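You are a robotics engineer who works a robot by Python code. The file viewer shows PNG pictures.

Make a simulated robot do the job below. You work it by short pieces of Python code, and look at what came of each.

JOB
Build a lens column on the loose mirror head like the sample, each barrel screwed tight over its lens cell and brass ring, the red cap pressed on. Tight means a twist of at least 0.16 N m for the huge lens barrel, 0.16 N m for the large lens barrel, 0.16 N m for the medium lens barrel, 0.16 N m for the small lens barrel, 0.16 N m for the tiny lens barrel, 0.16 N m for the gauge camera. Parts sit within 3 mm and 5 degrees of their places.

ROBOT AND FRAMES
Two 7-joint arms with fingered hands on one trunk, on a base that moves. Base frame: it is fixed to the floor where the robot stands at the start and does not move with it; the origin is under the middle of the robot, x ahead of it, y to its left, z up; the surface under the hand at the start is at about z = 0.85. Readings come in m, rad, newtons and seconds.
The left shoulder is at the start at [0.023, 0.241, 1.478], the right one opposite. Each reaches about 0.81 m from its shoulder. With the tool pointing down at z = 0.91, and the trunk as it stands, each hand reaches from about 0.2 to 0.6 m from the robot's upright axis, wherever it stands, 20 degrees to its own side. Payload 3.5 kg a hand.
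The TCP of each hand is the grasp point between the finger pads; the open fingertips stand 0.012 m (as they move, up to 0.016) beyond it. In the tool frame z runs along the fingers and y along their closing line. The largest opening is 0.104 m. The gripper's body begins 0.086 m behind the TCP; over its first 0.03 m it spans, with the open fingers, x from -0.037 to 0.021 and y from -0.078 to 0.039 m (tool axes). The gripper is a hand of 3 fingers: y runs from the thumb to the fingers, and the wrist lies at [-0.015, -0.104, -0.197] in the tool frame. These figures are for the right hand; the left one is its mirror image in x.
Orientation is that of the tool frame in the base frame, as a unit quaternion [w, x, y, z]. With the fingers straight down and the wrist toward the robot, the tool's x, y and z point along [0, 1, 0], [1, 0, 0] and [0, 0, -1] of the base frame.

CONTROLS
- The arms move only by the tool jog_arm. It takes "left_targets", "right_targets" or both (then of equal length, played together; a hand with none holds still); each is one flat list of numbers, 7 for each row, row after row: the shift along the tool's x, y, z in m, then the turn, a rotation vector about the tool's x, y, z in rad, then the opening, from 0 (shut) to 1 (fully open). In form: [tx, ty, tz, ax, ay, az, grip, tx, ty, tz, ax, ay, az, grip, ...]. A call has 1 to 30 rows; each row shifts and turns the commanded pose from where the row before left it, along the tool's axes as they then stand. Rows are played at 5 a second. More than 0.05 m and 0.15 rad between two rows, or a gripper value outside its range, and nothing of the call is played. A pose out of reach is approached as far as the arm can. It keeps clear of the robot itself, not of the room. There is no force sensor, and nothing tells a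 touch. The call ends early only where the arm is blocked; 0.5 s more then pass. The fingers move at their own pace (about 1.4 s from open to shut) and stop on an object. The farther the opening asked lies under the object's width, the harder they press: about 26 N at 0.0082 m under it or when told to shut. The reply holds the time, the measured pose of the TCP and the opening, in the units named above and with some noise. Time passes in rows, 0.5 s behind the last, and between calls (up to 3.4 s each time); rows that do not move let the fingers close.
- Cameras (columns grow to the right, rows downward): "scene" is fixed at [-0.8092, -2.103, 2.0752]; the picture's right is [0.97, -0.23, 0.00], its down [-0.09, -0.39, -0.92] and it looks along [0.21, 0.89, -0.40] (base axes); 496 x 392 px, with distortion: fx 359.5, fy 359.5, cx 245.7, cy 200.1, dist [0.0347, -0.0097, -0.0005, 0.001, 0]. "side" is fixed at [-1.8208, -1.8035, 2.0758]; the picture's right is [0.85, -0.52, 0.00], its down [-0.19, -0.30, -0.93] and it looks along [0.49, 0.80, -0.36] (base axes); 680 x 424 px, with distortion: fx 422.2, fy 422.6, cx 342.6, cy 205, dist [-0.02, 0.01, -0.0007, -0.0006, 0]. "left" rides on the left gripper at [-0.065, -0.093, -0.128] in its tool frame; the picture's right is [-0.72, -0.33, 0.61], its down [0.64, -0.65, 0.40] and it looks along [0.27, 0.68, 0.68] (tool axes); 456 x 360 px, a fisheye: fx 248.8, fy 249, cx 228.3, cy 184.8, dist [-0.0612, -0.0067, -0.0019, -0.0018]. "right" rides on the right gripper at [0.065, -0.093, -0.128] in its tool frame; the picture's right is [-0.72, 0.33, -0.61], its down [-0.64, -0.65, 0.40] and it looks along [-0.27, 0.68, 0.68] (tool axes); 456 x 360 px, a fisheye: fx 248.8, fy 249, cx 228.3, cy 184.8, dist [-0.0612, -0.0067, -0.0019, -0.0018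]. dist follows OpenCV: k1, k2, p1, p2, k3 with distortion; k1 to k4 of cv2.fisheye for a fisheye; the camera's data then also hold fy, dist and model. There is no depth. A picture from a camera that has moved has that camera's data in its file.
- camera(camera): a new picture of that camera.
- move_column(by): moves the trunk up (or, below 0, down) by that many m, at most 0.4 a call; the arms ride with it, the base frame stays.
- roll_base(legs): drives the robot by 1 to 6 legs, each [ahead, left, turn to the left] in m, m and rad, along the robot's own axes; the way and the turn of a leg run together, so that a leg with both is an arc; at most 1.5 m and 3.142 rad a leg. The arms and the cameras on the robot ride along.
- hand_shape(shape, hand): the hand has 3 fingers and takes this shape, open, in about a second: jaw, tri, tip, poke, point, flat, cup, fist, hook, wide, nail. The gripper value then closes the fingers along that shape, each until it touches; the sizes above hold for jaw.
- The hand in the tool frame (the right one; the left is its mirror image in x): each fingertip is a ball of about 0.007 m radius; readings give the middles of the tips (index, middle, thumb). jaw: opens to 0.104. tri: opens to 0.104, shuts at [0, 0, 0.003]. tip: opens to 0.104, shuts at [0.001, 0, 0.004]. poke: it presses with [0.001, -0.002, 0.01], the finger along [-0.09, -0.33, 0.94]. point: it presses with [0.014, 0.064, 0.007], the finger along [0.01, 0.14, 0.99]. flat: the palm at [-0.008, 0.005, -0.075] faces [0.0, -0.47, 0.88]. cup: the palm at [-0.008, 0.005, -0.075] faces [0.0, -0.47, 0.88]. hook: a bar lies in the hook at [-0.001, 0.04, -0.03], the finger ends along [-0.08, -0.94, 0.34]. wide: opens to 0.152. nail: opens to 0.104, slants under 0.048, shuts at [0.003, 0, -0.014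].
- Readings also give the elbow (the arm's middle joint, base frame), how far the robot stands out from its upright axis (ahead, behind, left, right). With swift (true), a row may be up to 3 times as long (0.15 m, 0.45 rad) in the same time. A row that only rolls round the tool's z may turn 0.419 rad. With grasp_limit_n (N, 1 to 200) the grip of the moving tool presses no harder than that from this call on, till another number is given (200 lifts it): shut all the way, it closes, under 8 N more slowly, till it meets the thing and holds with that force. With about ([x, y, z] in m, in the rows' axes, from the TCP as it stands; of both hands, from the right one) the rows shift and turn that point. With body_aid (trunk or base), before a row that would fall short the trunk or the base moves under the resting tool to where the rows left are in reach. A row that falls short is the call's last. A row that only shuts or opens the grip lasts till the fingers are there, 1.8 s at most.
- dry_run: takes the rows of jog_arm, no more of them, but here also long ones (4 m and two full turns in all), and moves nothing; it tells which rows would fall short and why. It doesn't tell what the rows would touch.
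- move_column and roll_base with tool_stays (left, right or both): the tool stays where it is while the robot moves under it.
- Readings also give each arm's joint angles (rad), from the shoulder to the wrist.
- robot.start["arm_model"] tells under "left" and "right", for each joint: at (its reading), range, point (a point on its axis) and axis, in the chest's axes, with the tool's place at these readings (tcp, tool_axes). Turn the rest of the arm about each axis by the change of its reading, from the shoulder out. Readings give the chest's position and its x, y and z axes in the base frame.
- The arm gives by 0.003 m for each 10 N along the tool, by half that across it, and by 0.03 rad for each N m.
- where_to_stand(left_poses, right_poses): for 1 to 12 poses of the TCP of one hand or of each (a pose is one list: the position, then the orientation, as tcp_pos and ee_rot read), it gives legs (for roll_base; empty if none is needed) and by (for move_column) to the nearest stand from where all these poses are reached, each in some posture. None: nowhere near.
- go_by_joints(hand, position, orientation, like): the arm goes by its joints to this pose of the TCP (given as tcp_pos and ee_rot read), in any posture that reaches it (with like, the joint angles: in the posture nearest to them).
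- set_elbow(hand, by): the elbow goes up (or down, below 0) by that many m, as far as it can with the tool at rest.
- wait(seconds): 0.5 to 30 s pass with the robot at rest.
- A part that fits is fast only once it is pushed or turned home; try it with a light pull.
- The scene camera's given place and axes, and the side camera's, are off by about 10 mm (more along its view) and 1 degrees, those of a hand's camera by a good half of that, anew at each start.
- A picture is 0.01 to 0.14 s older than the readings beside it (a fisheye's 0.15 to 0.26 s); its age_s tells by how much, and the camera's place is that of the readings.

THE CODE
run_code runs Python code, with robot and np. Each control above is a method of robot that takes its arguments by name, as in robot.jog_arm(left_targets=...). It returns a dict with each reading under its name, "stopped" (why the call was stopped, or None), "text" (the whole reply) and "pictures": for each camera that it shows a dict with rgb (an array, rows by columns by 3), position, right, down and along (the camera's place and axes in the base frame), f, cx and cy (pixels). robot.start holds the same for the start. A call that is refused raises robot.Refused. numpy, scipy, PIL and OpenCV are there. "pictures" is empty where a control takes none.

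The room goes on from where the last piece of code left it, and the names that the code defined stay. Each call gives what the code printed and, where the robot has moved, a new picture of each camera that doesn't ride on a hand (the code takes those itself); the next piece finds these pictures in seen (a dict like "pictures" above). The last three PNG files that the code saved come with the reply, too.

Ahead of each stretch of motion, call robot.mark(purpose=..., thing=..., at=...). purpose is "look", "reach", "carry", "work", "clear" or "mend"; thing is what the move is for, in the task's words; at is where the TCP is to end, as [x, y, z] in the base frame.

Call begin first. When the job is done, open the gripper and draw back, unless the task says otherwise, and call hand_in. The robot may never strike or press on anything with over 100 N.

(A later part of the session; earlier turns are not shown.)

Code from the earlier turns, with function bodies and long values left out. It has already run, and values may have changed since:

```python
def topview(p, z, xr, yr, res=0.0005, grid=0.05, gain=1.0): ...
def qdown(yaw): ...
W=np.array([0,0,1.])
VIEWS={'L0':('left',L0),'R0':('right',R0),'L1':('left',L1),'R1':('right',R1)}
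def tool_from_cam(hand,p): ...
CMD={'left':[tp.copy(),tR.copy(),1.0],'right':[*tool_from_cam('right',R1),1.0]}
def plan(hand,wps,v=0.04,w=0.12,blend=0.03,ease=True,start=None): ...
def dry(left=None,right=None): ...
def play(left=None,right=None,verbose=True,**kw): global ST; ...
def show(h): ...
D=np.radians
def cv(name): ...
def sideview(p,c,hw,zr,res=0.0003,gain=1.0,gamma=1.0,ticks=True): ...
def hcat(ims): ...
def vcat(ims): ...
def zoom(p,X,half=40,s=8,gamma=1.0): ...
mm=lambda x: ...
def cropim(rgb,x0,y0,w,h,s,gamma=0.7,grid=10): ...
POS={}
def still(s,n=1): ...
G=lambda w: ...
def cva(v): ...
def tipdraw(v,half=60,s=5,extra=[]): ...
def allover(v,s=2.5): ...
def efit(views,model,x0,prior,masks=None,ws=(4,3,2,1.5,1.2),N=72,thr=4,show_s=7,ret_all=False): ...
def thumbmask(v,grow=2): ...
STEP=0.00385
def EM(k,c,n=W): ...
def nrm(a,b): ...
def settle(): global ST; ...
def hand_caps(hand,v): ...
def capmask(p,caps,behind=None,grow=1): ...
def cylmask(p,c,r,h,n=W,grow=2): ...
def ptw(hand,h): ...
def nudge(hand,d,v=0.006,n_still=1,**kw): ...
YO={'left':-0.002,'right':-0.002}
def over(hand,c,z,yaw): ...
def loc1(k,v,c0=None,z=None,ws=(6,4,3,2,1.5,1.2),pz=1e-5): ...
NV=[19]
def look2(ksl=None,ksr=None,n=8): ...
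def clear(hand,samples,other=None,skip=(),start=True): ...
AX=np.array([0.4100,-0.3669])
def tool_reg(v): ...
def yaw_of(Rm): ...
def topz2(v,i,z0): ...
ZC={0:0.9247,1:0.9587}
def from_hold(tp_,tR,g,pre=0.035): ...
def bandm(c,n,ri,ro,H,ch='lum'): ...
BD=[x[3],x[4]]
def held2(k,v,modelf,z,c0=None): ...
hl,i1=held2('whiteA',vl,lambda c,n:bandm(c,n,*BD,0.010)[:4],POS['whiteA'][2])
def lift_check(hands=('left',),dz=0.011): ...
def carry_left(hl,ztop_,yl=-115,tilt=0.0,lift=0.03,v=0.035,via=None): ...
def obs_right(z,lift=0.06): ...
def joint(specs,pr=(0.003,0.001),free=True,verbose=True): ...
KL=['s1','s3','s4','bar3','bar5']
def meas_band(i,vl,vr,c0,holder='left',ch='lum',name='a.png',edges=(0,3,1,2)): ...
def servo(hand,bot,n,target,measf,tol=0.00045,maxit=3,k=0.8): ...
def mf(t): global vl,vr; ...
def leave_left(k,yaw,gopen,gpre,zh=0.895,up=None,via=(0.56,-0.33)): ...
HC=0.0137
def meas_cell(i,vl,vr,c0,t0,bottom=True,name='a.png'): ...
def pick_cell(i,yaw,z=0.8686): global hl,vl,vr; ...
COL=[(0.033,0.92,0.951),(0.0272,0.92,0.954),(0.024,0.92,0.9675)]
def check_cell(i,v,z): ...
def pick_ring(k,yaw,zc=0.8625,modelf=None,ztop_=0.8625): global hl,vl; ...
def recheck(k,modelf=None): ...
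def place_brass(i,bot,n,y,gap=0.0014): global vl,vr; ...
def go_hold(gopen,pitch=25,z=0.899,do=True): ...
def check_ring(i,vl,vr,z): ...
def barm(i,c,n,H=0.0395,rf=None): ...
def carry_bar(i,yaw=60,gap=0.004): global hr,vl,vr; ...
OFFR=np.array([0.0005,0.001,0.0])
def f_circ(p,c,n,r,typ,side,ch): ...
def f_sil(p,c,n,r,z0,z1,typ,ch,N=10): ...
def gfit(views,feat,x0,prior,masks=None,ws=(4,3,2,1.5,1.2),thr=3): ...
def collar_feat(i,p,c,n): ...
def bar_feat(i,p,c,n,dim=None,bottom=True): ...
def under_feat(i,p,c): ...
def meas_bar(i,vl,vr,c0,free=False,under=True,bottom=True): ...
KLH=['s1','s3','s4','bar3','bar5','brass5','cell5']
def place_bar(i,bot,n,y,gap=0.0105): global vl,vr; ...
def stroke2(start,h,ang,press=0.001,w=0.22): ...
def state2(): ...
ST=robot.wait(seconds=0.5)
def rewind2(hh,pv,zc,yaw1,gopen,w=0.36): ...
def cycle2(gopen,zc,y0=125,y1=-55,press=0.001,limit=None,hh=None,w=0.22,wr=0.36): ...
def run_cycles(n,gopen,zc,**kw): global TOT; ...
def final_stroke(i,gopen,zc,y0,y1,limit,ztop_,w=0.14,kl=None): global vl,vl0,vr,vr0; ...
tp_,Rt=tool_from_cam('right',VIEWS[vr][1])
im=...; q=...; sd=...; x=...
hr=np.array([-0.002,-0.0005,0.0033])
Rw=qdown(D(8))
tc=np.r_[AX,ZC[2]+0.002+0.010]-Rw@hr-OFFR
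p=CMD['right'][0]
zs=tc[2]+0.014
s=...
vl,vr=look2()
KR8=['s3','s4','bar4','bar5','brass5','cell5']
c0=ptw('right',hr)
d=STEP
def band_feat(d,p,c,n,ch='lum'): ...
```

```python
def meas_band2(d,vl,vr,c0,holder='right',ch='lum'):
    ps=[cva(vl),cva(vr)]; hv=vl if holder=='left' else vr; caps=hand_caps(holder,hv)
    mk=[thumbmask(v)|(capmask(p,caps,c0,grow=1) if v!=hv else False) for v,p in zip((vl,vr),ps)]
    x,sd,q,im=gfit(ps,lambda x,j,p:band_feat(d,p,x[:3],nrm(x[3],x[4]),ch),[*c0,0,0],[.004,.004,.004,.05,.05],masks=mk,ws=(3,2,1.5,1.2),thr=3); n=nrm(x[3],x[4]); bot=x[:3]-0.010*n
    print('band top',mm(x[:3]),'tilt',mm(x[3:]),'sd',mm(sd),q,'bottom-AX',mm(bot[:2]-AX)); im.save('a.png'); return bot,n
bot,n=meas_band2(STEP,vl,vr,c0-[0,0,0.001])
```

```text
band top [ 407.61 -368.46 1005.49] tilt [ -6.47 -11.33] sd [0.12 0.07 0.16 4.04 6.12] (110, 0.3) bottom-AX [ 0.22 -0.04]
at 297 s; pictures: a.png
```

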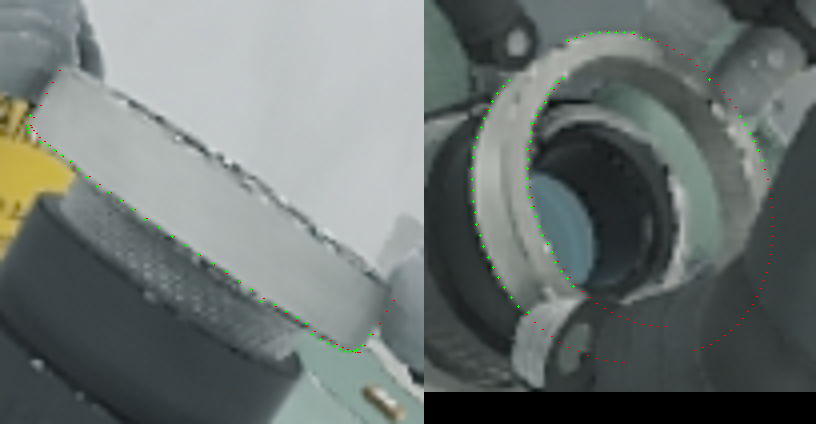

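```python
nudge('right',[-0.0002,0,-(bot[2]-(ZC[2]-0.019))],v=0.006); settle(); show('right')
vl,vr=look2(); joint([(vl,KLH),(vr,KR8)]); bot,n=meas_band2(STEP,vl,vr,np.r_[AX,ZC[2]-0.009])
hcat([sideview(cva(v),AX,0.045,(0.93,1.01),0.00015,gamma=.6) for v in (vl,vr)]).save('b.png')
```

```text
right t 298.7 pos [ 0.408  -0.3661  0.9893] meas-cmd mm [1.  0.8 2.9] rot mrad [ 0.1 -0.4  1.8] w 0.051 q [ 1.47  0.08 -1.61  1.99  0.81 -1.25  1.07]
head [ 407.38 -368.2 ] -24.7 adj [[-0.6, 0.2, 0.2, -1.0, 0.1, 0.6], [2.7, 3.2, 2.4, -0.3, -0.7, -2.1]] outliers ['L82:s1 0.8']
band top [ 407.54 -367.92  983.9 ] tilt [-3.15 -7.72] sd [0.1  0.08 0.15 3.68 6.61] (110, 0.31) bottom-AX [0.2  0.36]
at 299 s; pictures: scene, side, a.png, b.png
```

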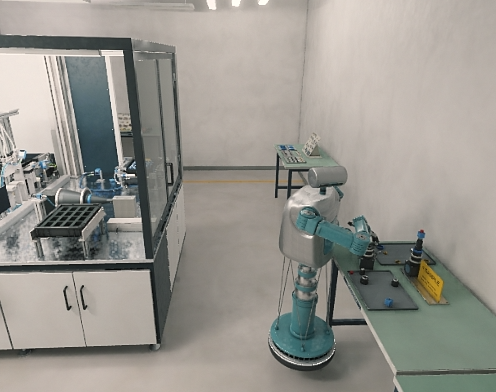

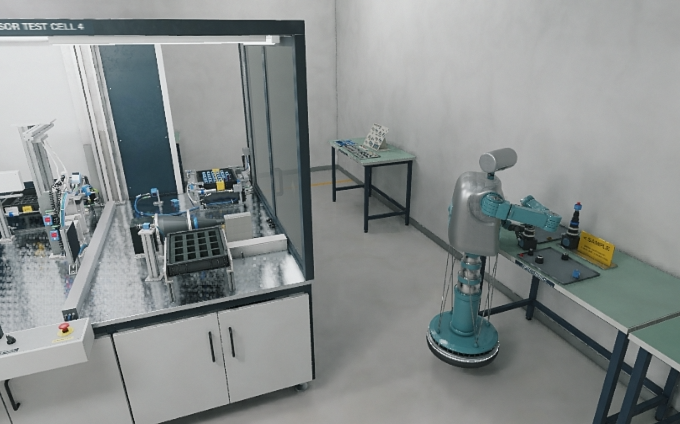

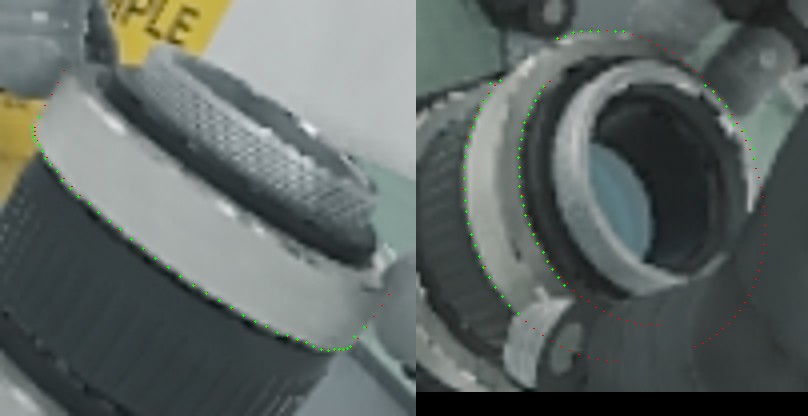

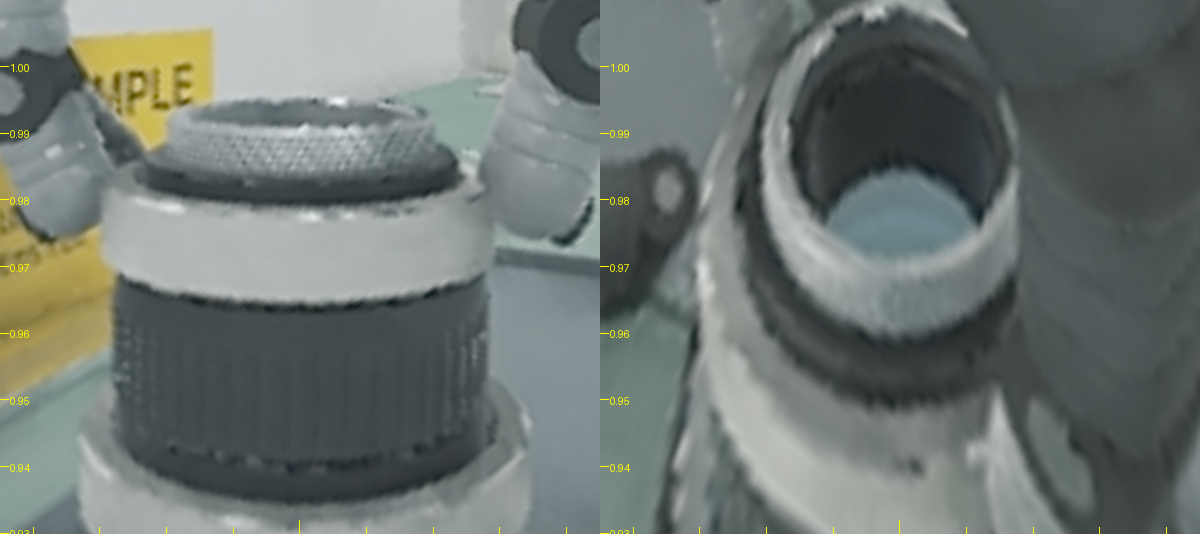

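```python
COL[:]=[(0.033,0.92,0.951),(0.0272,0.92,0.975),(0.029,0.973,0.984),(0.0226,0.92,0.993)]
p,Rm,g=CMD['right']; g1=G(0.070); wp=np.array([0.322,-0.527,1.027])
sr=[(p,Rm,g1)]+plan('right',[(np.r_[p[:2],1.026],None,g1),(wp,qdown(D(5)),g1)],start=(p,Rm,g1),v=0.03,blend=0.014)
tp_,tR=over('left',POS['cell3'],0.893,-15); tp_=tp_-[0.0008,0.002,0.001]
sl=from_hold(tp_,tR,G(0.042))
clear('right',sr[1:],sl[1:],start=False); clear('left',sl[1:],sr[1:],start=False); dry(sl,sr)
for q in sl: print(mm(q[0]),round(yaw_of(q[1])),round(q[2],2))
```

```text
right rows 9 wrist 0.298..0.362 column 12@0 chest 52@1
left rows 13 wrist 0.275..0.485 cube 9@1 cell3 14@12 sample 16@12 brass3 19@12 tray 26@12 column 27@3 chest 51@0
dry every row is in reach
dry every row is in reach
[ 416.   -351.86  899.5 ] -22 1.0
[ 423.16 -334.12  908.42] -22 1.0
[ 441.64 -312.7   922.56] -22 1.0
[ 474.32 -319.56  931.28] -21 1.0
[ 509.82 -332.01  938.91] -21 1.0
[ 545.32 -344.47  946.55] -20 1.0
[ 579.91 -356.28  952.3 ] -20 1.0
[ 610.73 -365.44  950.28] -19 0.9
[ 639.96 -373.48  945.  ] -18 0.79
[ 669.19 -381.52  939.72] -17 0.67
[ 698.43 -389.56  934.44] -16 0.56
[ 727.61 -397.56  929.04] -16 0.45
[ 748.54 -400.88  906.11] -15 0.4
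[ 754.59 -400.88  892.  ] -15 0.4
at 299 s; pictures: scene, side
```

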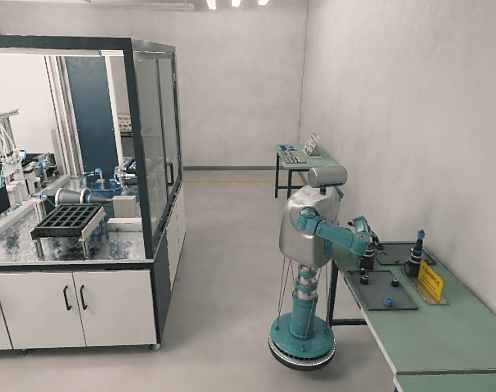

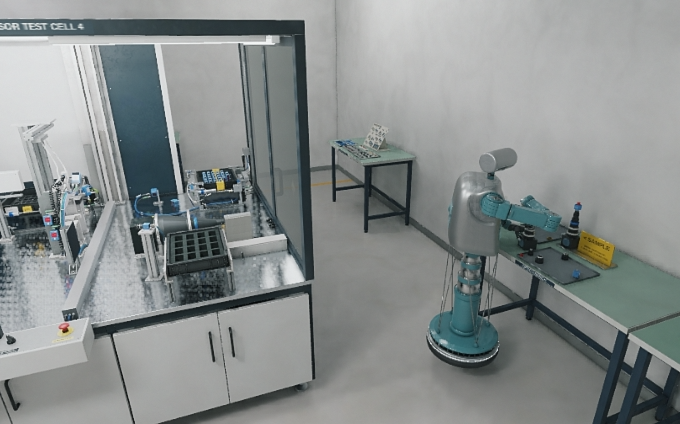

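```python
robot.mark(purpose='reach',thing='third lens cell',at=[float(v) for v in tp_])
play(still(sl,1),sr,verbose=False); settle(); show('left'); show('right')
vl,vr=look2()
x,im=loc1('cell3',vl,z=0.8683); x2,im2=loc1('brass3',vl,z=0.8625); x3,im3=loc1('cell4',vl,z=0.8683)
hcat([im,im2,im3]).save('a.png'); hcat([allover(vl,2),allover(vr,2)]).save('b.png')
topview(cv(vl),0.8546,(0.68,0.88),(-0.46,-0.33),0.00025,grid=0.02,gain=1.5).save('c.png')
```

```text
left t 304.0 pos [ 0.7575 -0.4     0.8916] meas-cmd mm [ 2.9  0.9 -0.4] rot mrad [ 5.  -4.9 -0.7] w 0.0417 q [ 0.74  0.48 -0.42  1.37  0.18 -1.36  0.79]
right t 304.0 pos [ 0.322  -0.5261  1.0295] meas-cmd mm [0.  0.9 2.5] rot mrad [ 3.1 -3.2  5.4] w 0.0714 q [ 1.55  0.7  -1.52  2.27  1.05 -1.12  0.78]
cell3 L83 [ 754.64 -397.01  868.3 ] (48, 0.29)
brass3 L83 [ 814.22 -405.83  862.5 ] (82, 0.29)
cell4 L83 [ 820.22 -272.33  868.3 ] (72, 0.1)
at 304 s; pictures: scene, side, a.png, b.png, c.png
```

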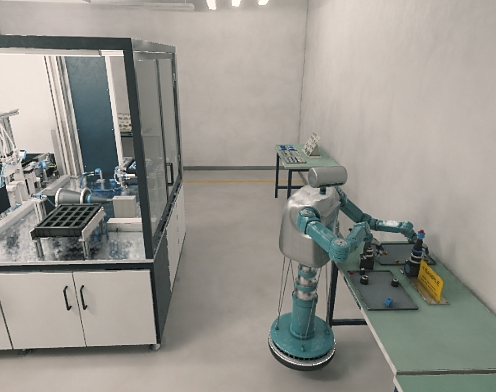

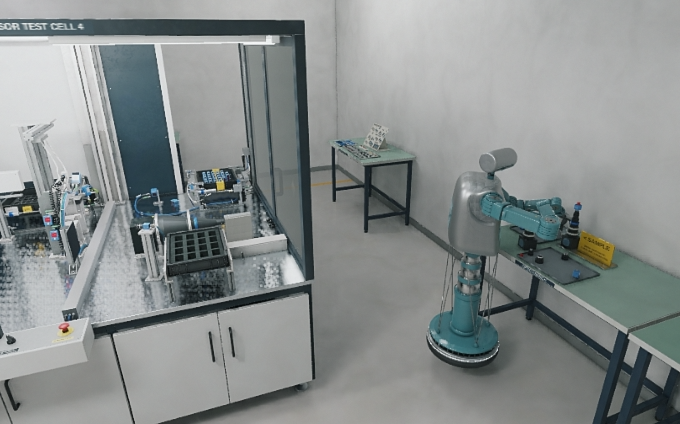

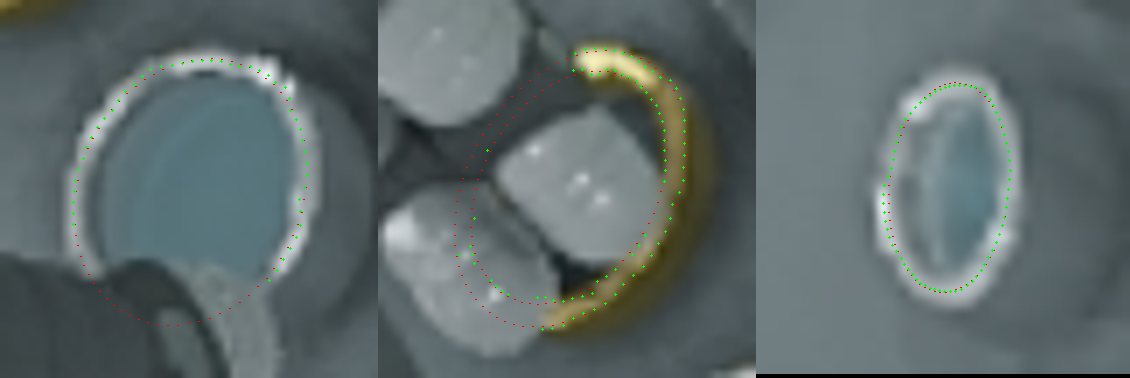

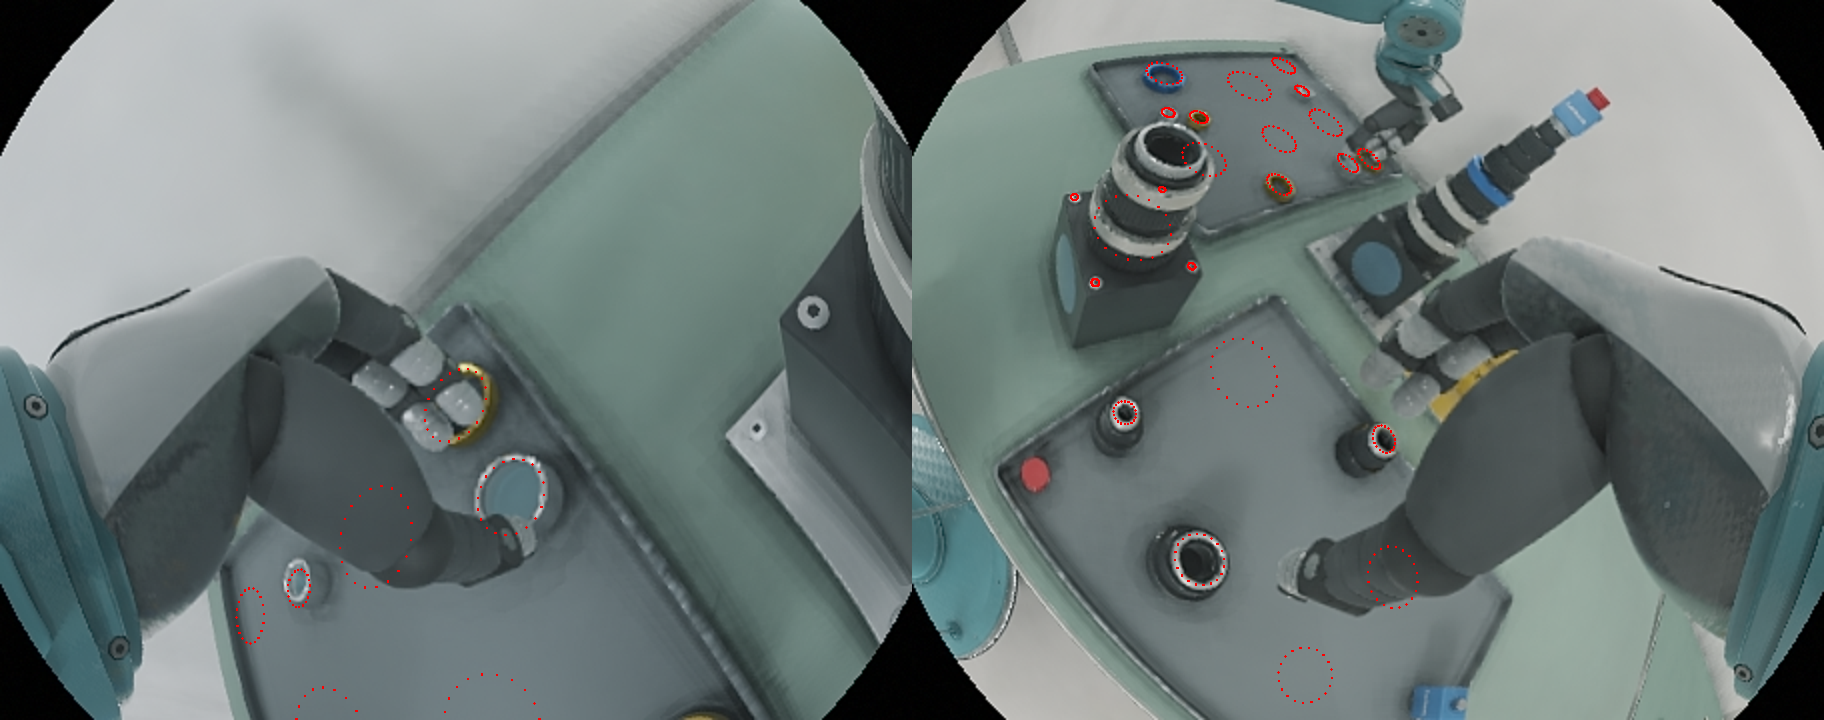

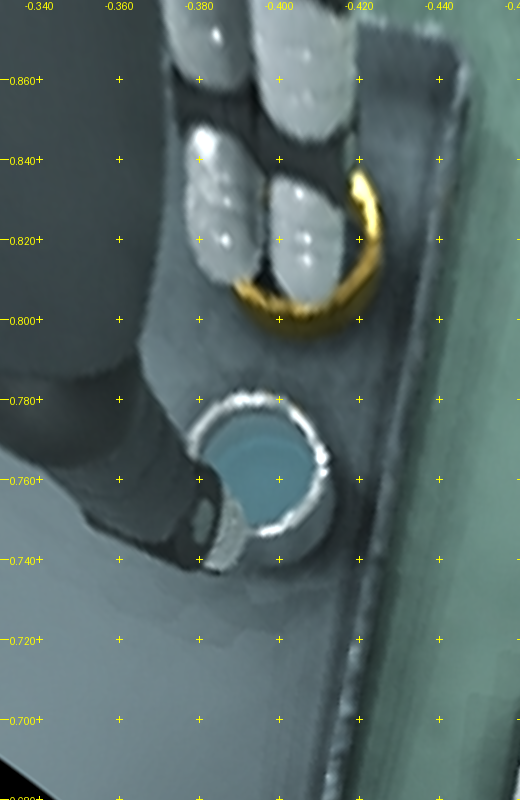

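```python
POS['cell3']=x.copy(); POS['brass3']=x2.copy(); POS['cell4']=x3.copy()
KR=['s2','s3','s4','bar3','bar4','bar5','brass4']
joint([(vr,KR)]); print(mm(topz2(vr,2,0.9928)))
pick_cell(3,-15)
robot.mark(purpose='carry',thing='third lens cell, into the large barrel',at=[float(AX[0]),float(AX[1]),1.002])
ok=lift_check()
s=carry_left(hl,ZC[2]+0.003+HC,lift=0.04); clear('left',s,[CMD['right']]); dry(s)
for q in s: print(mm(q[0]),round(yaw_of(q[1])))
```

```text
head [ 406.96 -368.05] -24.65 adj [[1.4, 0.7, 2.9, 0.4, -0.4, -0.7]] outliers []
[ 406.91 -367.96  993.01]
left t 305.0 pos [ 0.7547 -0.3981  0.8688] meas-cmd mm [ 1.6  2.3 -0.2] rot mrad [ 3.7 -6.3  0.3] w 0.0417 q [ 0.71  0.47 -0.42  1.33  0.17 -1.3   0.8 ]
left t 306.4 pos [ 0.7547 -0.3981  0.869 ] meas-cmd mm [1.6 2.2 0. ] rot mrad [ 3.4 -6.4  0.2] w 0.0266 q [ 0.71  0.47 -0.42  1.33  0.17 -1.3   0.8 ]
[[-0.0066, 0.021, 0.0038], [0.0114, 0.0199, 0.0035], [-0.0005, -0.021, 0.0029]]
cell3 [ 755.11 -395.76  868.07] (49, 0.15) in tool [ 2.36 -0.22  0.93] level in tool [-1.15  1.87]
lifted True {'left': (0.0266, 0.0266)}
left rows 19 wrist 0.259..0.488 column 6@19 tray 14@0 brass3 14@0 sample 17@0
dry every row is in reach
[ 753.13 -400.32  898.52] -15
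[ 745.36 -398.17  923.69] -17
[ 725.02 -392.55  935.05] -24
[ 704.39 -386.84  946.11] -31
[ 683.77 -381.14  957.16] -37
[ 663.15 -375.44  968.22] -44
[ 642.53 -369.73  979.28] -50
[ 621.91 -364.03  990.33] -57
[ 601.28 -358.33 1001.39] -64
[ 580.66 -352.63 1012.45] -70
[ 560.04 -346.92 1023.5 ] -77
[ 539.02 -341.79 1034.03] -84
[ 512.28 -344.83 1036.93] -90
[ 483.36 -350.97 1036.93] -97
[ 454.45 -357.12 1036.93] -103
[ 425.54 -363.26 1036.93] -110
[ 404.05 -367.83 1028.27] -115
[ 403.93 -367.85 1014.93] -115
[ 403.93 -367.85 1010.93] -115
at 307 s; pictures: scene, side, b.png
```

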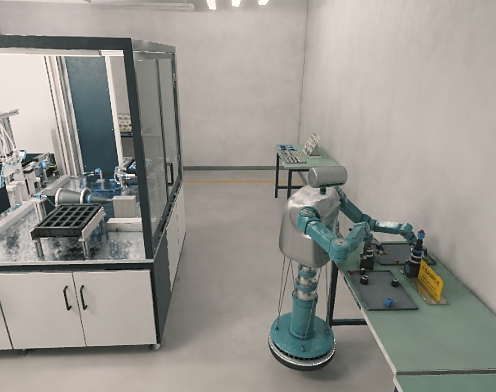

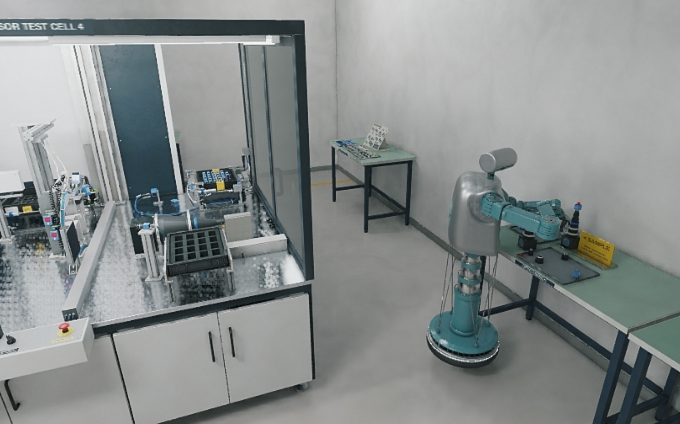

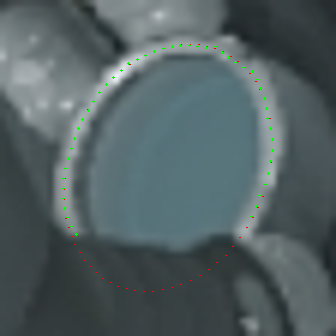

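```python
play(still(s,1),verbose=False); settle(); show('left')
vl,vr=look2(); joint([(vl,KL),(vr,KR)])
bot,n,y=meas_cell(3,vl,vr,ptw('left',hl),np.r_[AX,ZC[2]])
hcat([allover(vl,2),allover(vr,2)]).save('b.png')
```

```text
left t 312.1 pos [ 0.4042 -0.3678  1.0095] meas-cmd mm [ 0.3  0.  -1.4] rot mrad [ 3.6 -0.2  3.7] w 0.026 q [ 0.6   0.7  -0.49  2.41  1.2  -1.58 -0.07]
head [ 407.04 -368.04] -24.69 adj [[0.5, -0.1, 0.0, 0.2, -0.2, -0.6], [2.0, 1.5, 2.6, 0.6, -0.4, -0.6]] outliers []
cell3 top [ 406.23 -366.9  1008.32] tilt [-7.44 89.57] (102, 0.36) | collar [ 406.95 -367.84  992.86] (56, 0.17) -AX [-0.1  0.2] | bottom-collar [-0.61 -0.28  1.81]
at 312 s; pictures: scene, side, a.png, b.png
```

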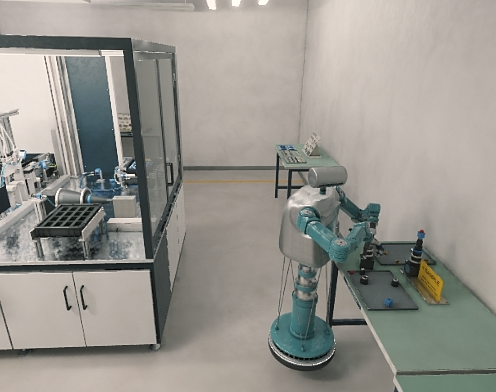

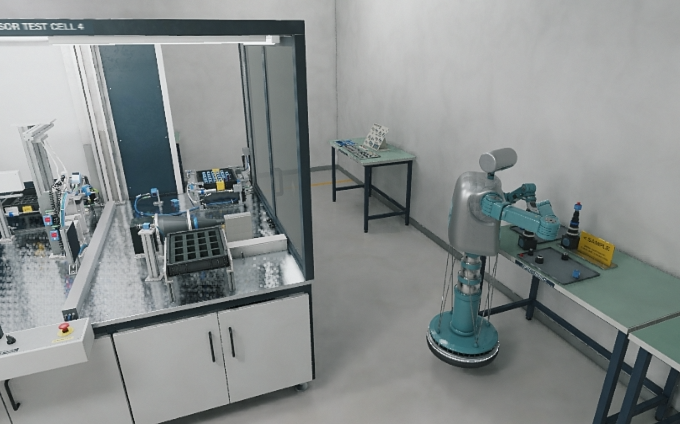

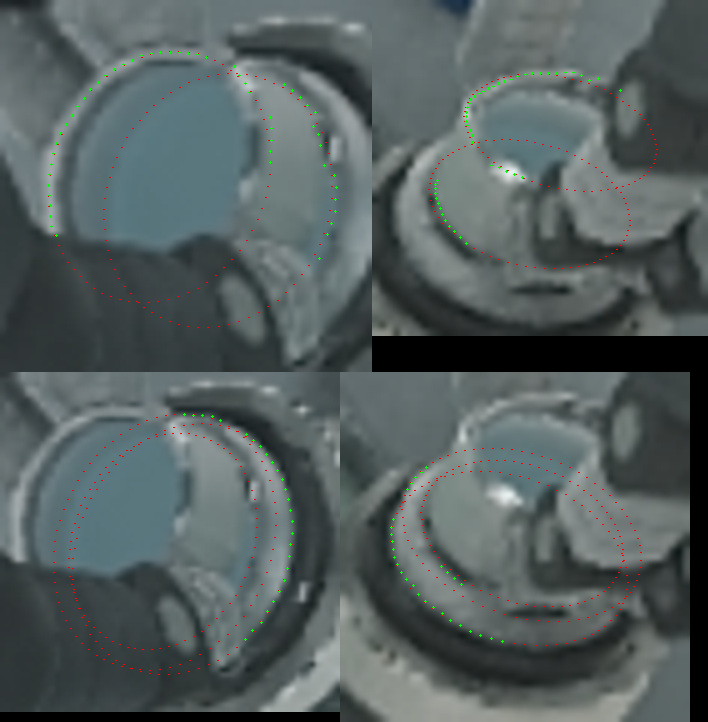

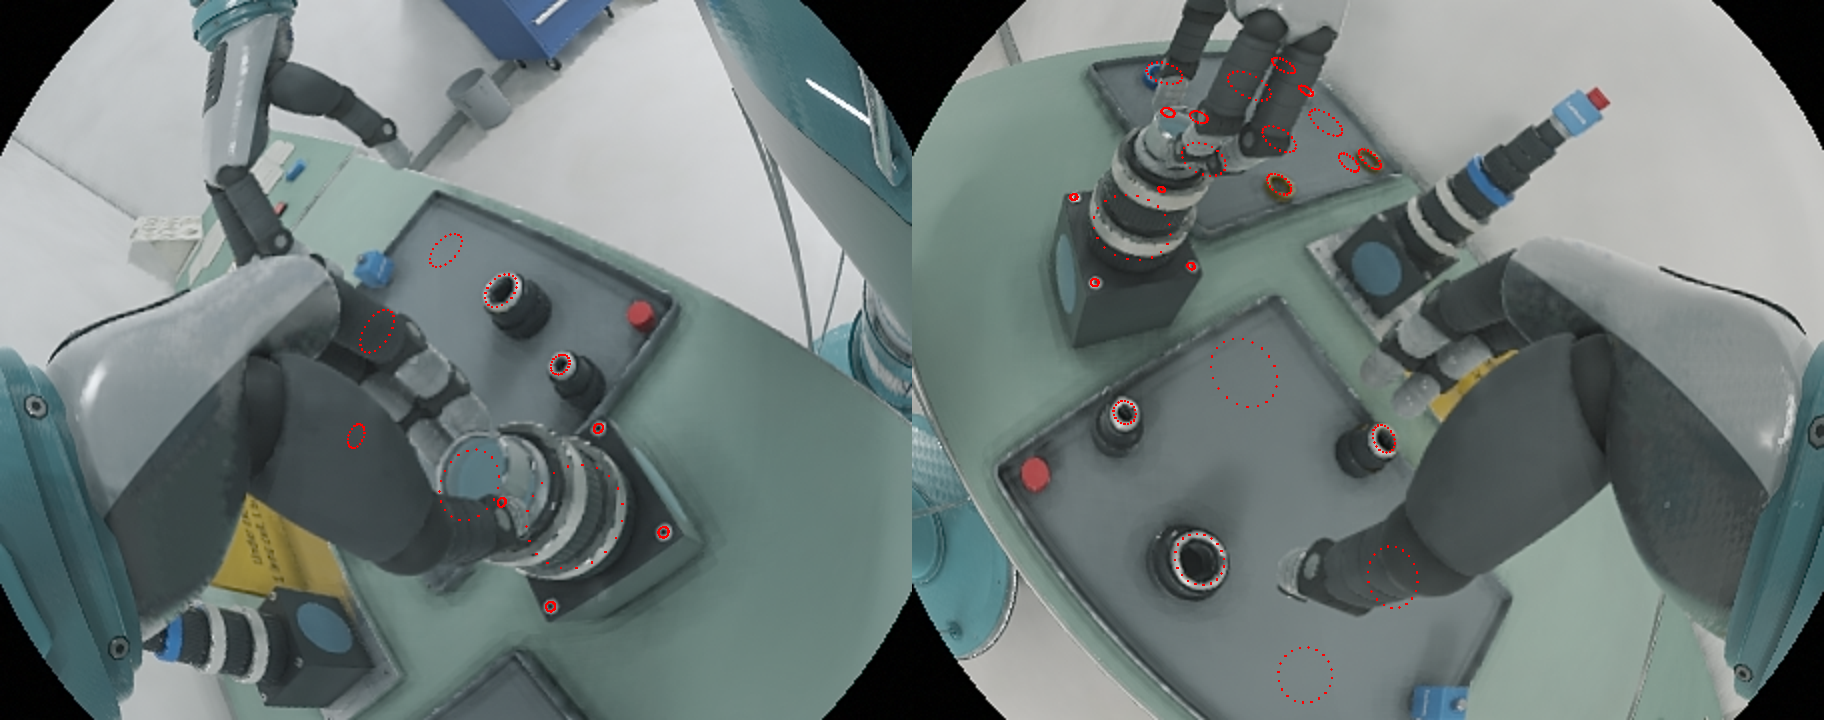

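```python
vs=[v for v in VIEWS if v[0]=='L'][-2:]; print(vs)
hcat([cropim(VIEWS[v][1]['rgb'],205,200,80,80,9,0.7,10) for v in vs]).save('a.png')
cropim(VIEWS[vr][1]['rgb'],100,40,70,70,12,0.7,10).save('b.png')
print(ST['left_fingertips'])
```

```text
['L84', 'L85']
[[-0.0065, 0.0198, 0.0043], [0.0105, 0.0199, 0.0037], [0.0, -0.0212, 0.0034]]
at 312 s; pictures: a.png, b.png
```

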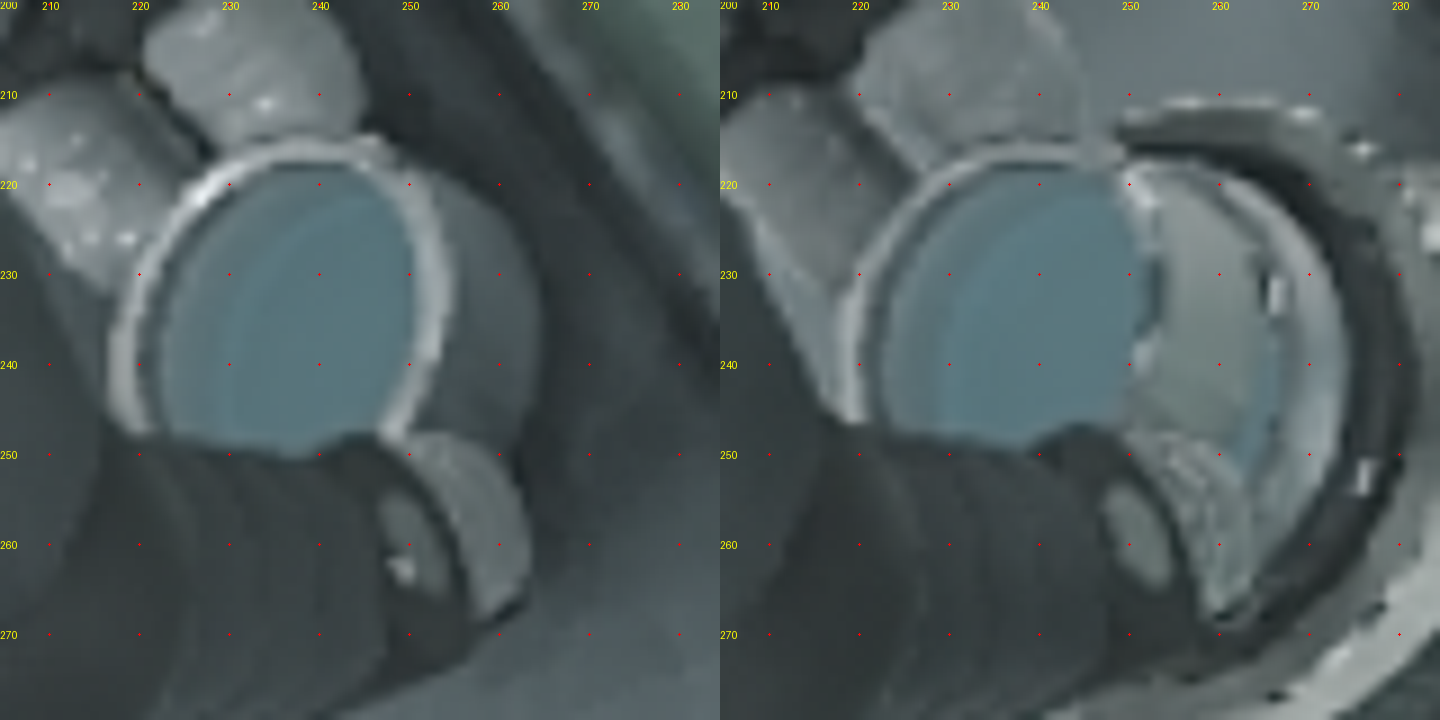

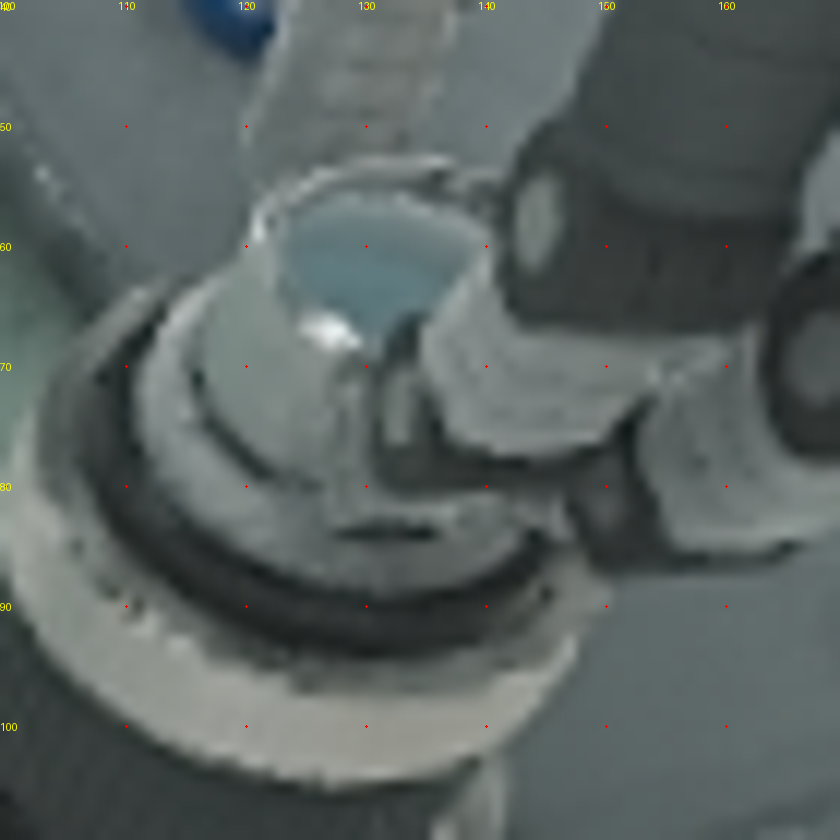

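```python
def cell_feats(i,c,n,ri):
    d=STEP*(i-1); c=np.array(c)
    return [(c,n,0.0228-d,'ridge','far','red'),(c,n,ri-d,-1,'near','blue')]
p=cv('L84'); x0=tool_from_cam('left',VIEWS['L84'][1]); c84=x0[0]+x0[1]@hl
x,sd,q,im0=efit([p],lambda x:cell_feats(3,[x[0],x[1],0.8683],W,x[2]),[*c84[:2],0.0217],[.003,.003,.002],masks=[thumbmask('L84')],ws=(3,2,1.5,1.2),thr=2); print(mm(x),q); RI=x[2]
def meas_cell2(i,vl,vr,t0,tilt=0.006,n0=None):
    k='cell%d'%i; tk='bar%d'%(i-1); ro=0.0239-STEP*(i-1); tp_,Rt=tool_reg(vl); c0=tp_+Rt@hl; n0=Rt@NL if n0 is None else n0
    ps=[cva(vl),cva(vr)]; mk=[thumbmask(vl),thumbmask(vr)|capmask(ps[1],hand_caps('left',vl),c0,grow=1)]
    x,sd,q,i1=efit(ps,lambda x:cell_feats(i,x[:3],nrm(x[3],x[4]),RI),[*c0,n0[0],n0[1]],[.002,.002,.001,tilt,tilt],masks=mk,ws=(3,2,1.5,1.2),thr=2); n=nrm(x[3],x[4])
    mk2=[m|cylmask(p,x[:3],ro,HC,n,grow=1) for m,p in zip(mk,ps)]
    y,sd2,q2,i2=efit(ps,lambda x:EM(tk,x[:3]),t0,[.002,.002,.0003],masks=mk2,ws=(3,2,1.5,1.2))
    bot=x[:3]-HC*n; print(k,'by tool',mm(c0),'top',mm(x[:3]),'tilt',mm(x[3:]),'sd',mm(sd),q,'| collar',mm(y),q2,'-AX',mm(y[:2]-AX),'| bottom-collar',mm(bot-y)); vcat([i1,i2]).save('a.png')
    return bot,n,y
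NL=x0[1].T@W
bot,n,y=meas_cell2(3,vl,vr,np.r_[AX,ZC[2]]); im0.save('b.png')
```

```text
[ 754.92 -395.96   21.33] (49, 0.21)
cell3 by tool [ 406.66 -368.75 1007.91] top [ 406.43 -368.19 1008.18] tilt [-2.45 -3.9 ] sd [0.12 0.15 0.15 5.55 5.36] (86, 0.26) | collar [ 406.97 -367.84  992.84] (60, 0.16) -AX [-0.07  0.2 ] | bottom-collar [-0.5  -0.29  1.64]
at 312 s; pictures: a.png, b.png
```

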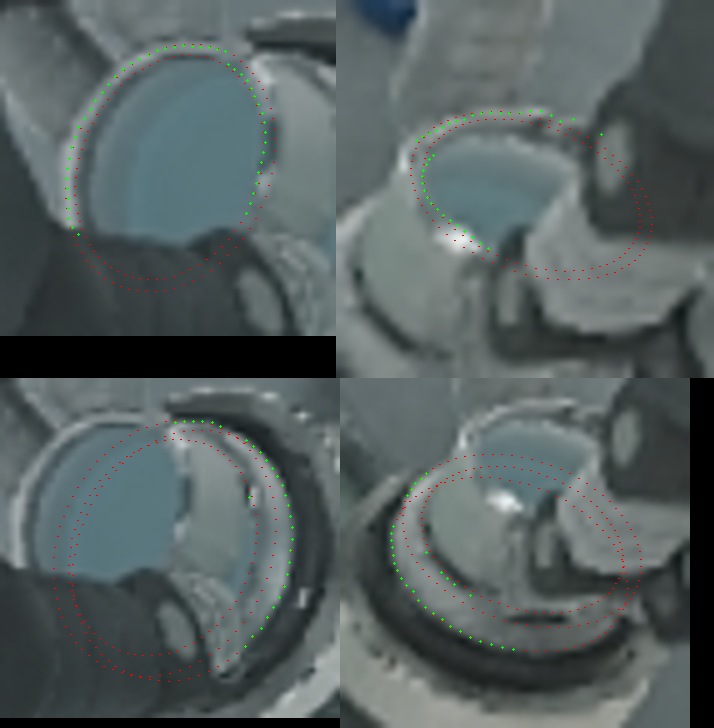

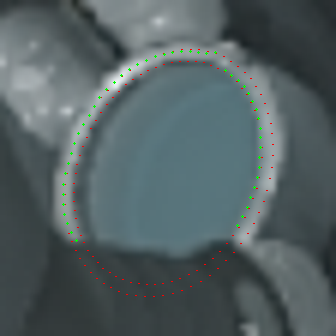

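```python
def lower_cell(i,e,depth=0.0042):
    global vl,vr
    p,Rm,g=CMD['left']; a=p+[-e[0],-e[1],-min(0.0005,max(e[2]-0.0012,0))]; b=np.r_[a[:2],p[2]-e[2]-depth]
    s=[(a,Rm,g),(a,Rm,g)]+plan('left',[(b,None,None)],v=0.002,ease=False,start=(a,Rm,g)); play(still(s,1),verbose=False); settle(); show('left')
    vl,vr=look2(); joint([(vl,KL),(vr,KR)],verbose=False); return meas_cell2(i,vl,vr,np.r_[AX,ZC[i-1]])
bot,n,y=lower_cell(3,np.array([-0.00045,-0.00045,0.00164]))
```

```text
left t 314.2 pos [ 0.4054 -0.367   1.0056] meas-cmd mm [1.1 0.4 0.5] rot mrad [0.3 0.7 3.8] w 0.0261 q [ 0.58  0.7  -0.49  2.41  1.19 -1.57 -0.09]
cell3 by tool [ 408.11 -368.49 1003.84] top [ 407.63 -368.17 1003.93] tilt [-2.39  0.88] sd [0.11 0.13 0.13 5.66 6.1 ] (80, 0.19) | collar [ 407.14 -367.69  992.87] (51, 0.14) -AX [-0.02  0.23] | bottom-collar [ 0.52 -0.49 -2.63]
at 314 s; pictures: scene, side, a.png
```

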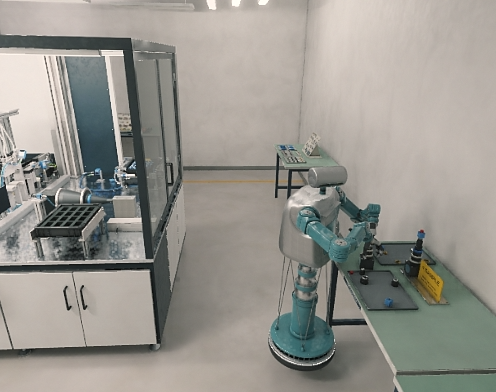

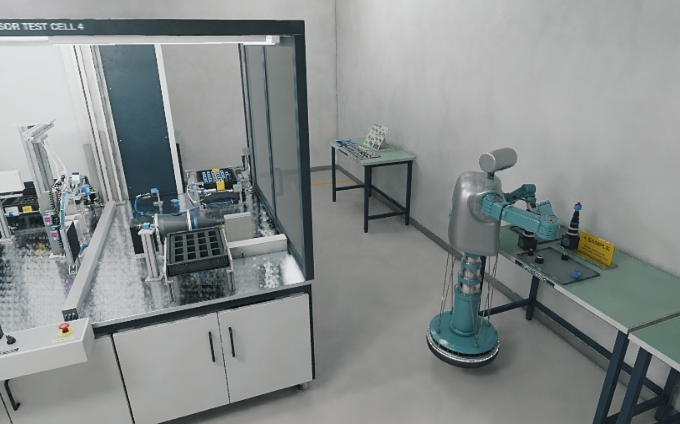

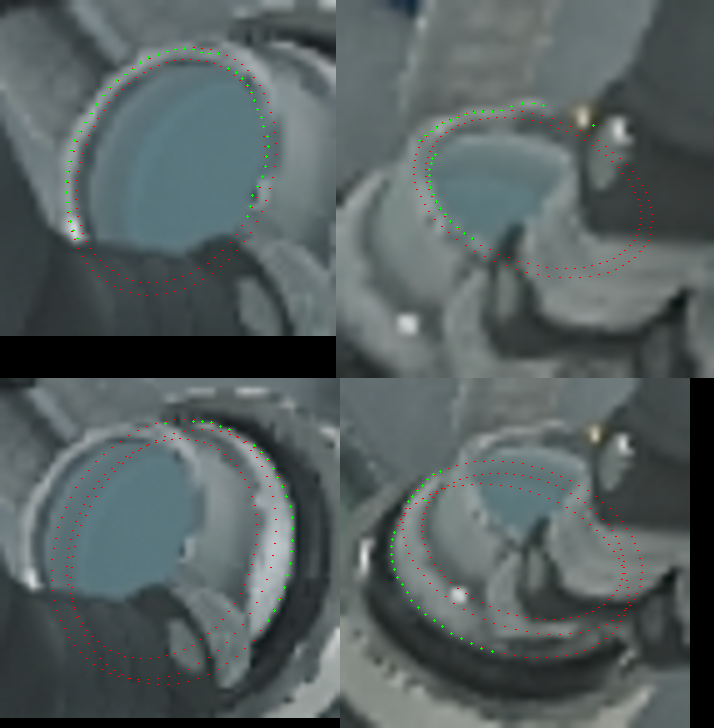

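```python
nudge('left',[-0.0003,0.0002,-0.0012],v=0.002); show('left')
COL.append((0.0165,0.92,ZC[2]+0.009))
s=leave_left('brass3',-15,G(0.040),G(0.046),zh=0.89); clear('left',s[1:],[CMD['right']],start=False); dry(s)
robot.mark(purpose='reach',thing='third brass ring',at=[float(v) for v in s[-1][0]])
play(still(s,1),verbose=False); settle(); show('left')
vl,vr=look2(); joint([(vr,KR)]); check_cell(3,vr,ZC[2]+0.0087).save('a.png')
x,im=loc1('brass3',vl,z=0.8625); hcat([im,topview(cv(vl),0.8546,(0.76,0.90),(-0.46,-0.35),0.00025,grid=0.02,gain=1.5)]).save('b.png')
```

```text
left t 314.7 pos [ 0.406 -0.368  1.005] meas-cmd mm [ 1.9 -0.8  1.1] rot mrad [-3.1 -1.2  3.6] w 0.0263 q [ 0.58  0.71 -0.49  2.41  1.19 -1.56 -0.09]
left rows 17 wrist 0.259..0.538 column 15@0 brass3 15@16 tray 23@16 sample 34@15
dry every row is in reach
left t 320.2 pos [ 0.8168 -0.4079  0.8887] meas-cmd mm [ 2.   2.3 -0.3] rot mrad [ 6.1 -2.7 -3.2] w 0.045 q [ 0.92  0.42 -0.41  0.99  0.2  -1.17  0.65]
head [ 406.84 -368.11] -24.64 adj [[1.5, 0.7, 2.7, 0.4, -0.5, -0.8]] outliers []
cell [ 406.07 -368.06 1002.34   -7.58   -3.33] (69, 0.16) expected z 1001.5
brass3 L87 [ 813.76 -404.04  862.5 ] (90, 0.26)
at 320 s; pictures: scene, side, a.png, b.png
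```

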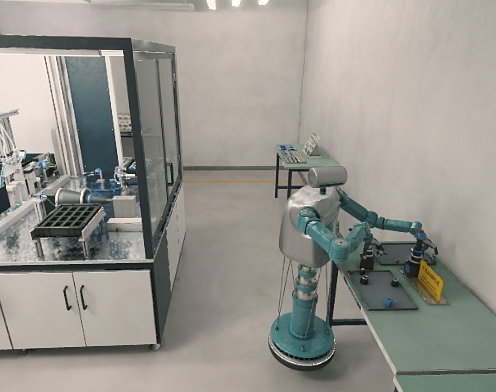

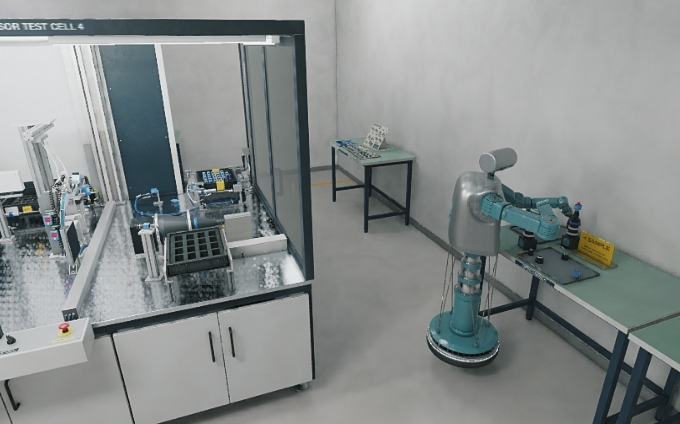

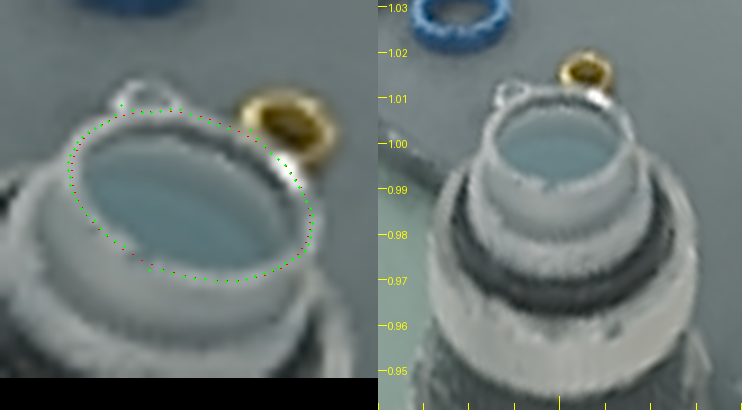

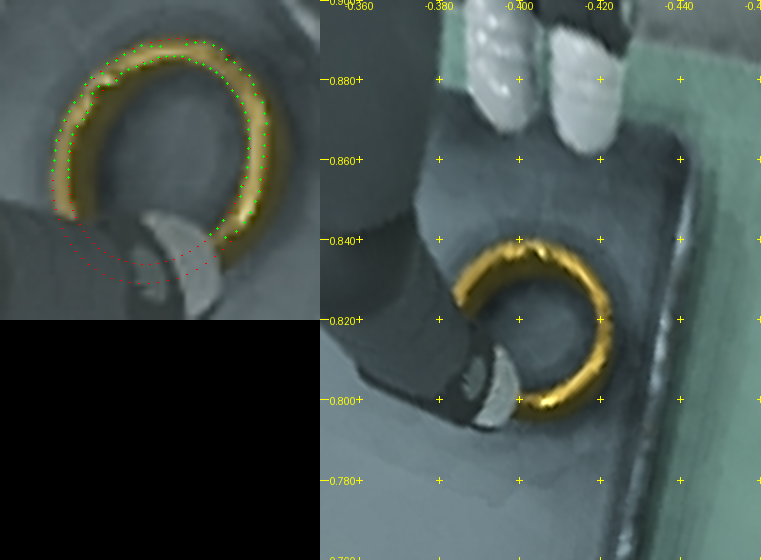

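```python
POS['brass3']=x.copy(); YO['left']=-0.0007
pick_ring('brass3',-15)
robot.mark(purpose='carry',thing='third brass ring, around the third lens cell',at=[float(AX[0]),float(AX[1]),1.003])
ok=lift_check(); settle(); hh,im=recheck('brass3'); hcat([im,tipdraw('L%d'%NV[0],50,5)]).save('a.png')
```

```text
left t 321.7 pos [ 0.8151 -0.4069  0.8649] meas-cmd mm [3.1 1.6 2.2] rot mrad [ 3.8 -1.   4.6] w 0.0454 q [ 0.89  0.41 -0.41  0.96  0.18 -1.1   0.68]
[[-0.0064, 0.0295, 0.0043], [0.0109, 0.0295, 0.0042], [-0.0008, -0.0311, 0.0033]]
left t 323.7 pos [ 0.8144 -0.4076  0.8664] meas-cmd mm [2.4 0.9 1.4] rot mrad [ 4.3 -0.4  3.2] w 0.031 q [ 0.89  0.41 -0.41  0.96  0.18 -1.11  0.68]
[[-0.0066, 0.0202, 0.0033], [0.0119, 0.0199, 0.0037], [0.0016, -0.0277, 0.003]]
brass3 [ 810.36 -404.98  863.43] (83, 0.28) in tool [ 1.54 -4.57  2.9 ] level in tool [-2.33 13.23]
lifted True {'left': (0.031, 0.0304)}
brass3 [ 809.31 -405.49  871.67] (80, 0.29) in tool [ 1.36 -4.53  2.9 ] level in tool [-1.26 15.05]
shift in tool [-0.19  0.04 -0.  ]
at 325 s; pictures: scene, side, b.png, a.png
```

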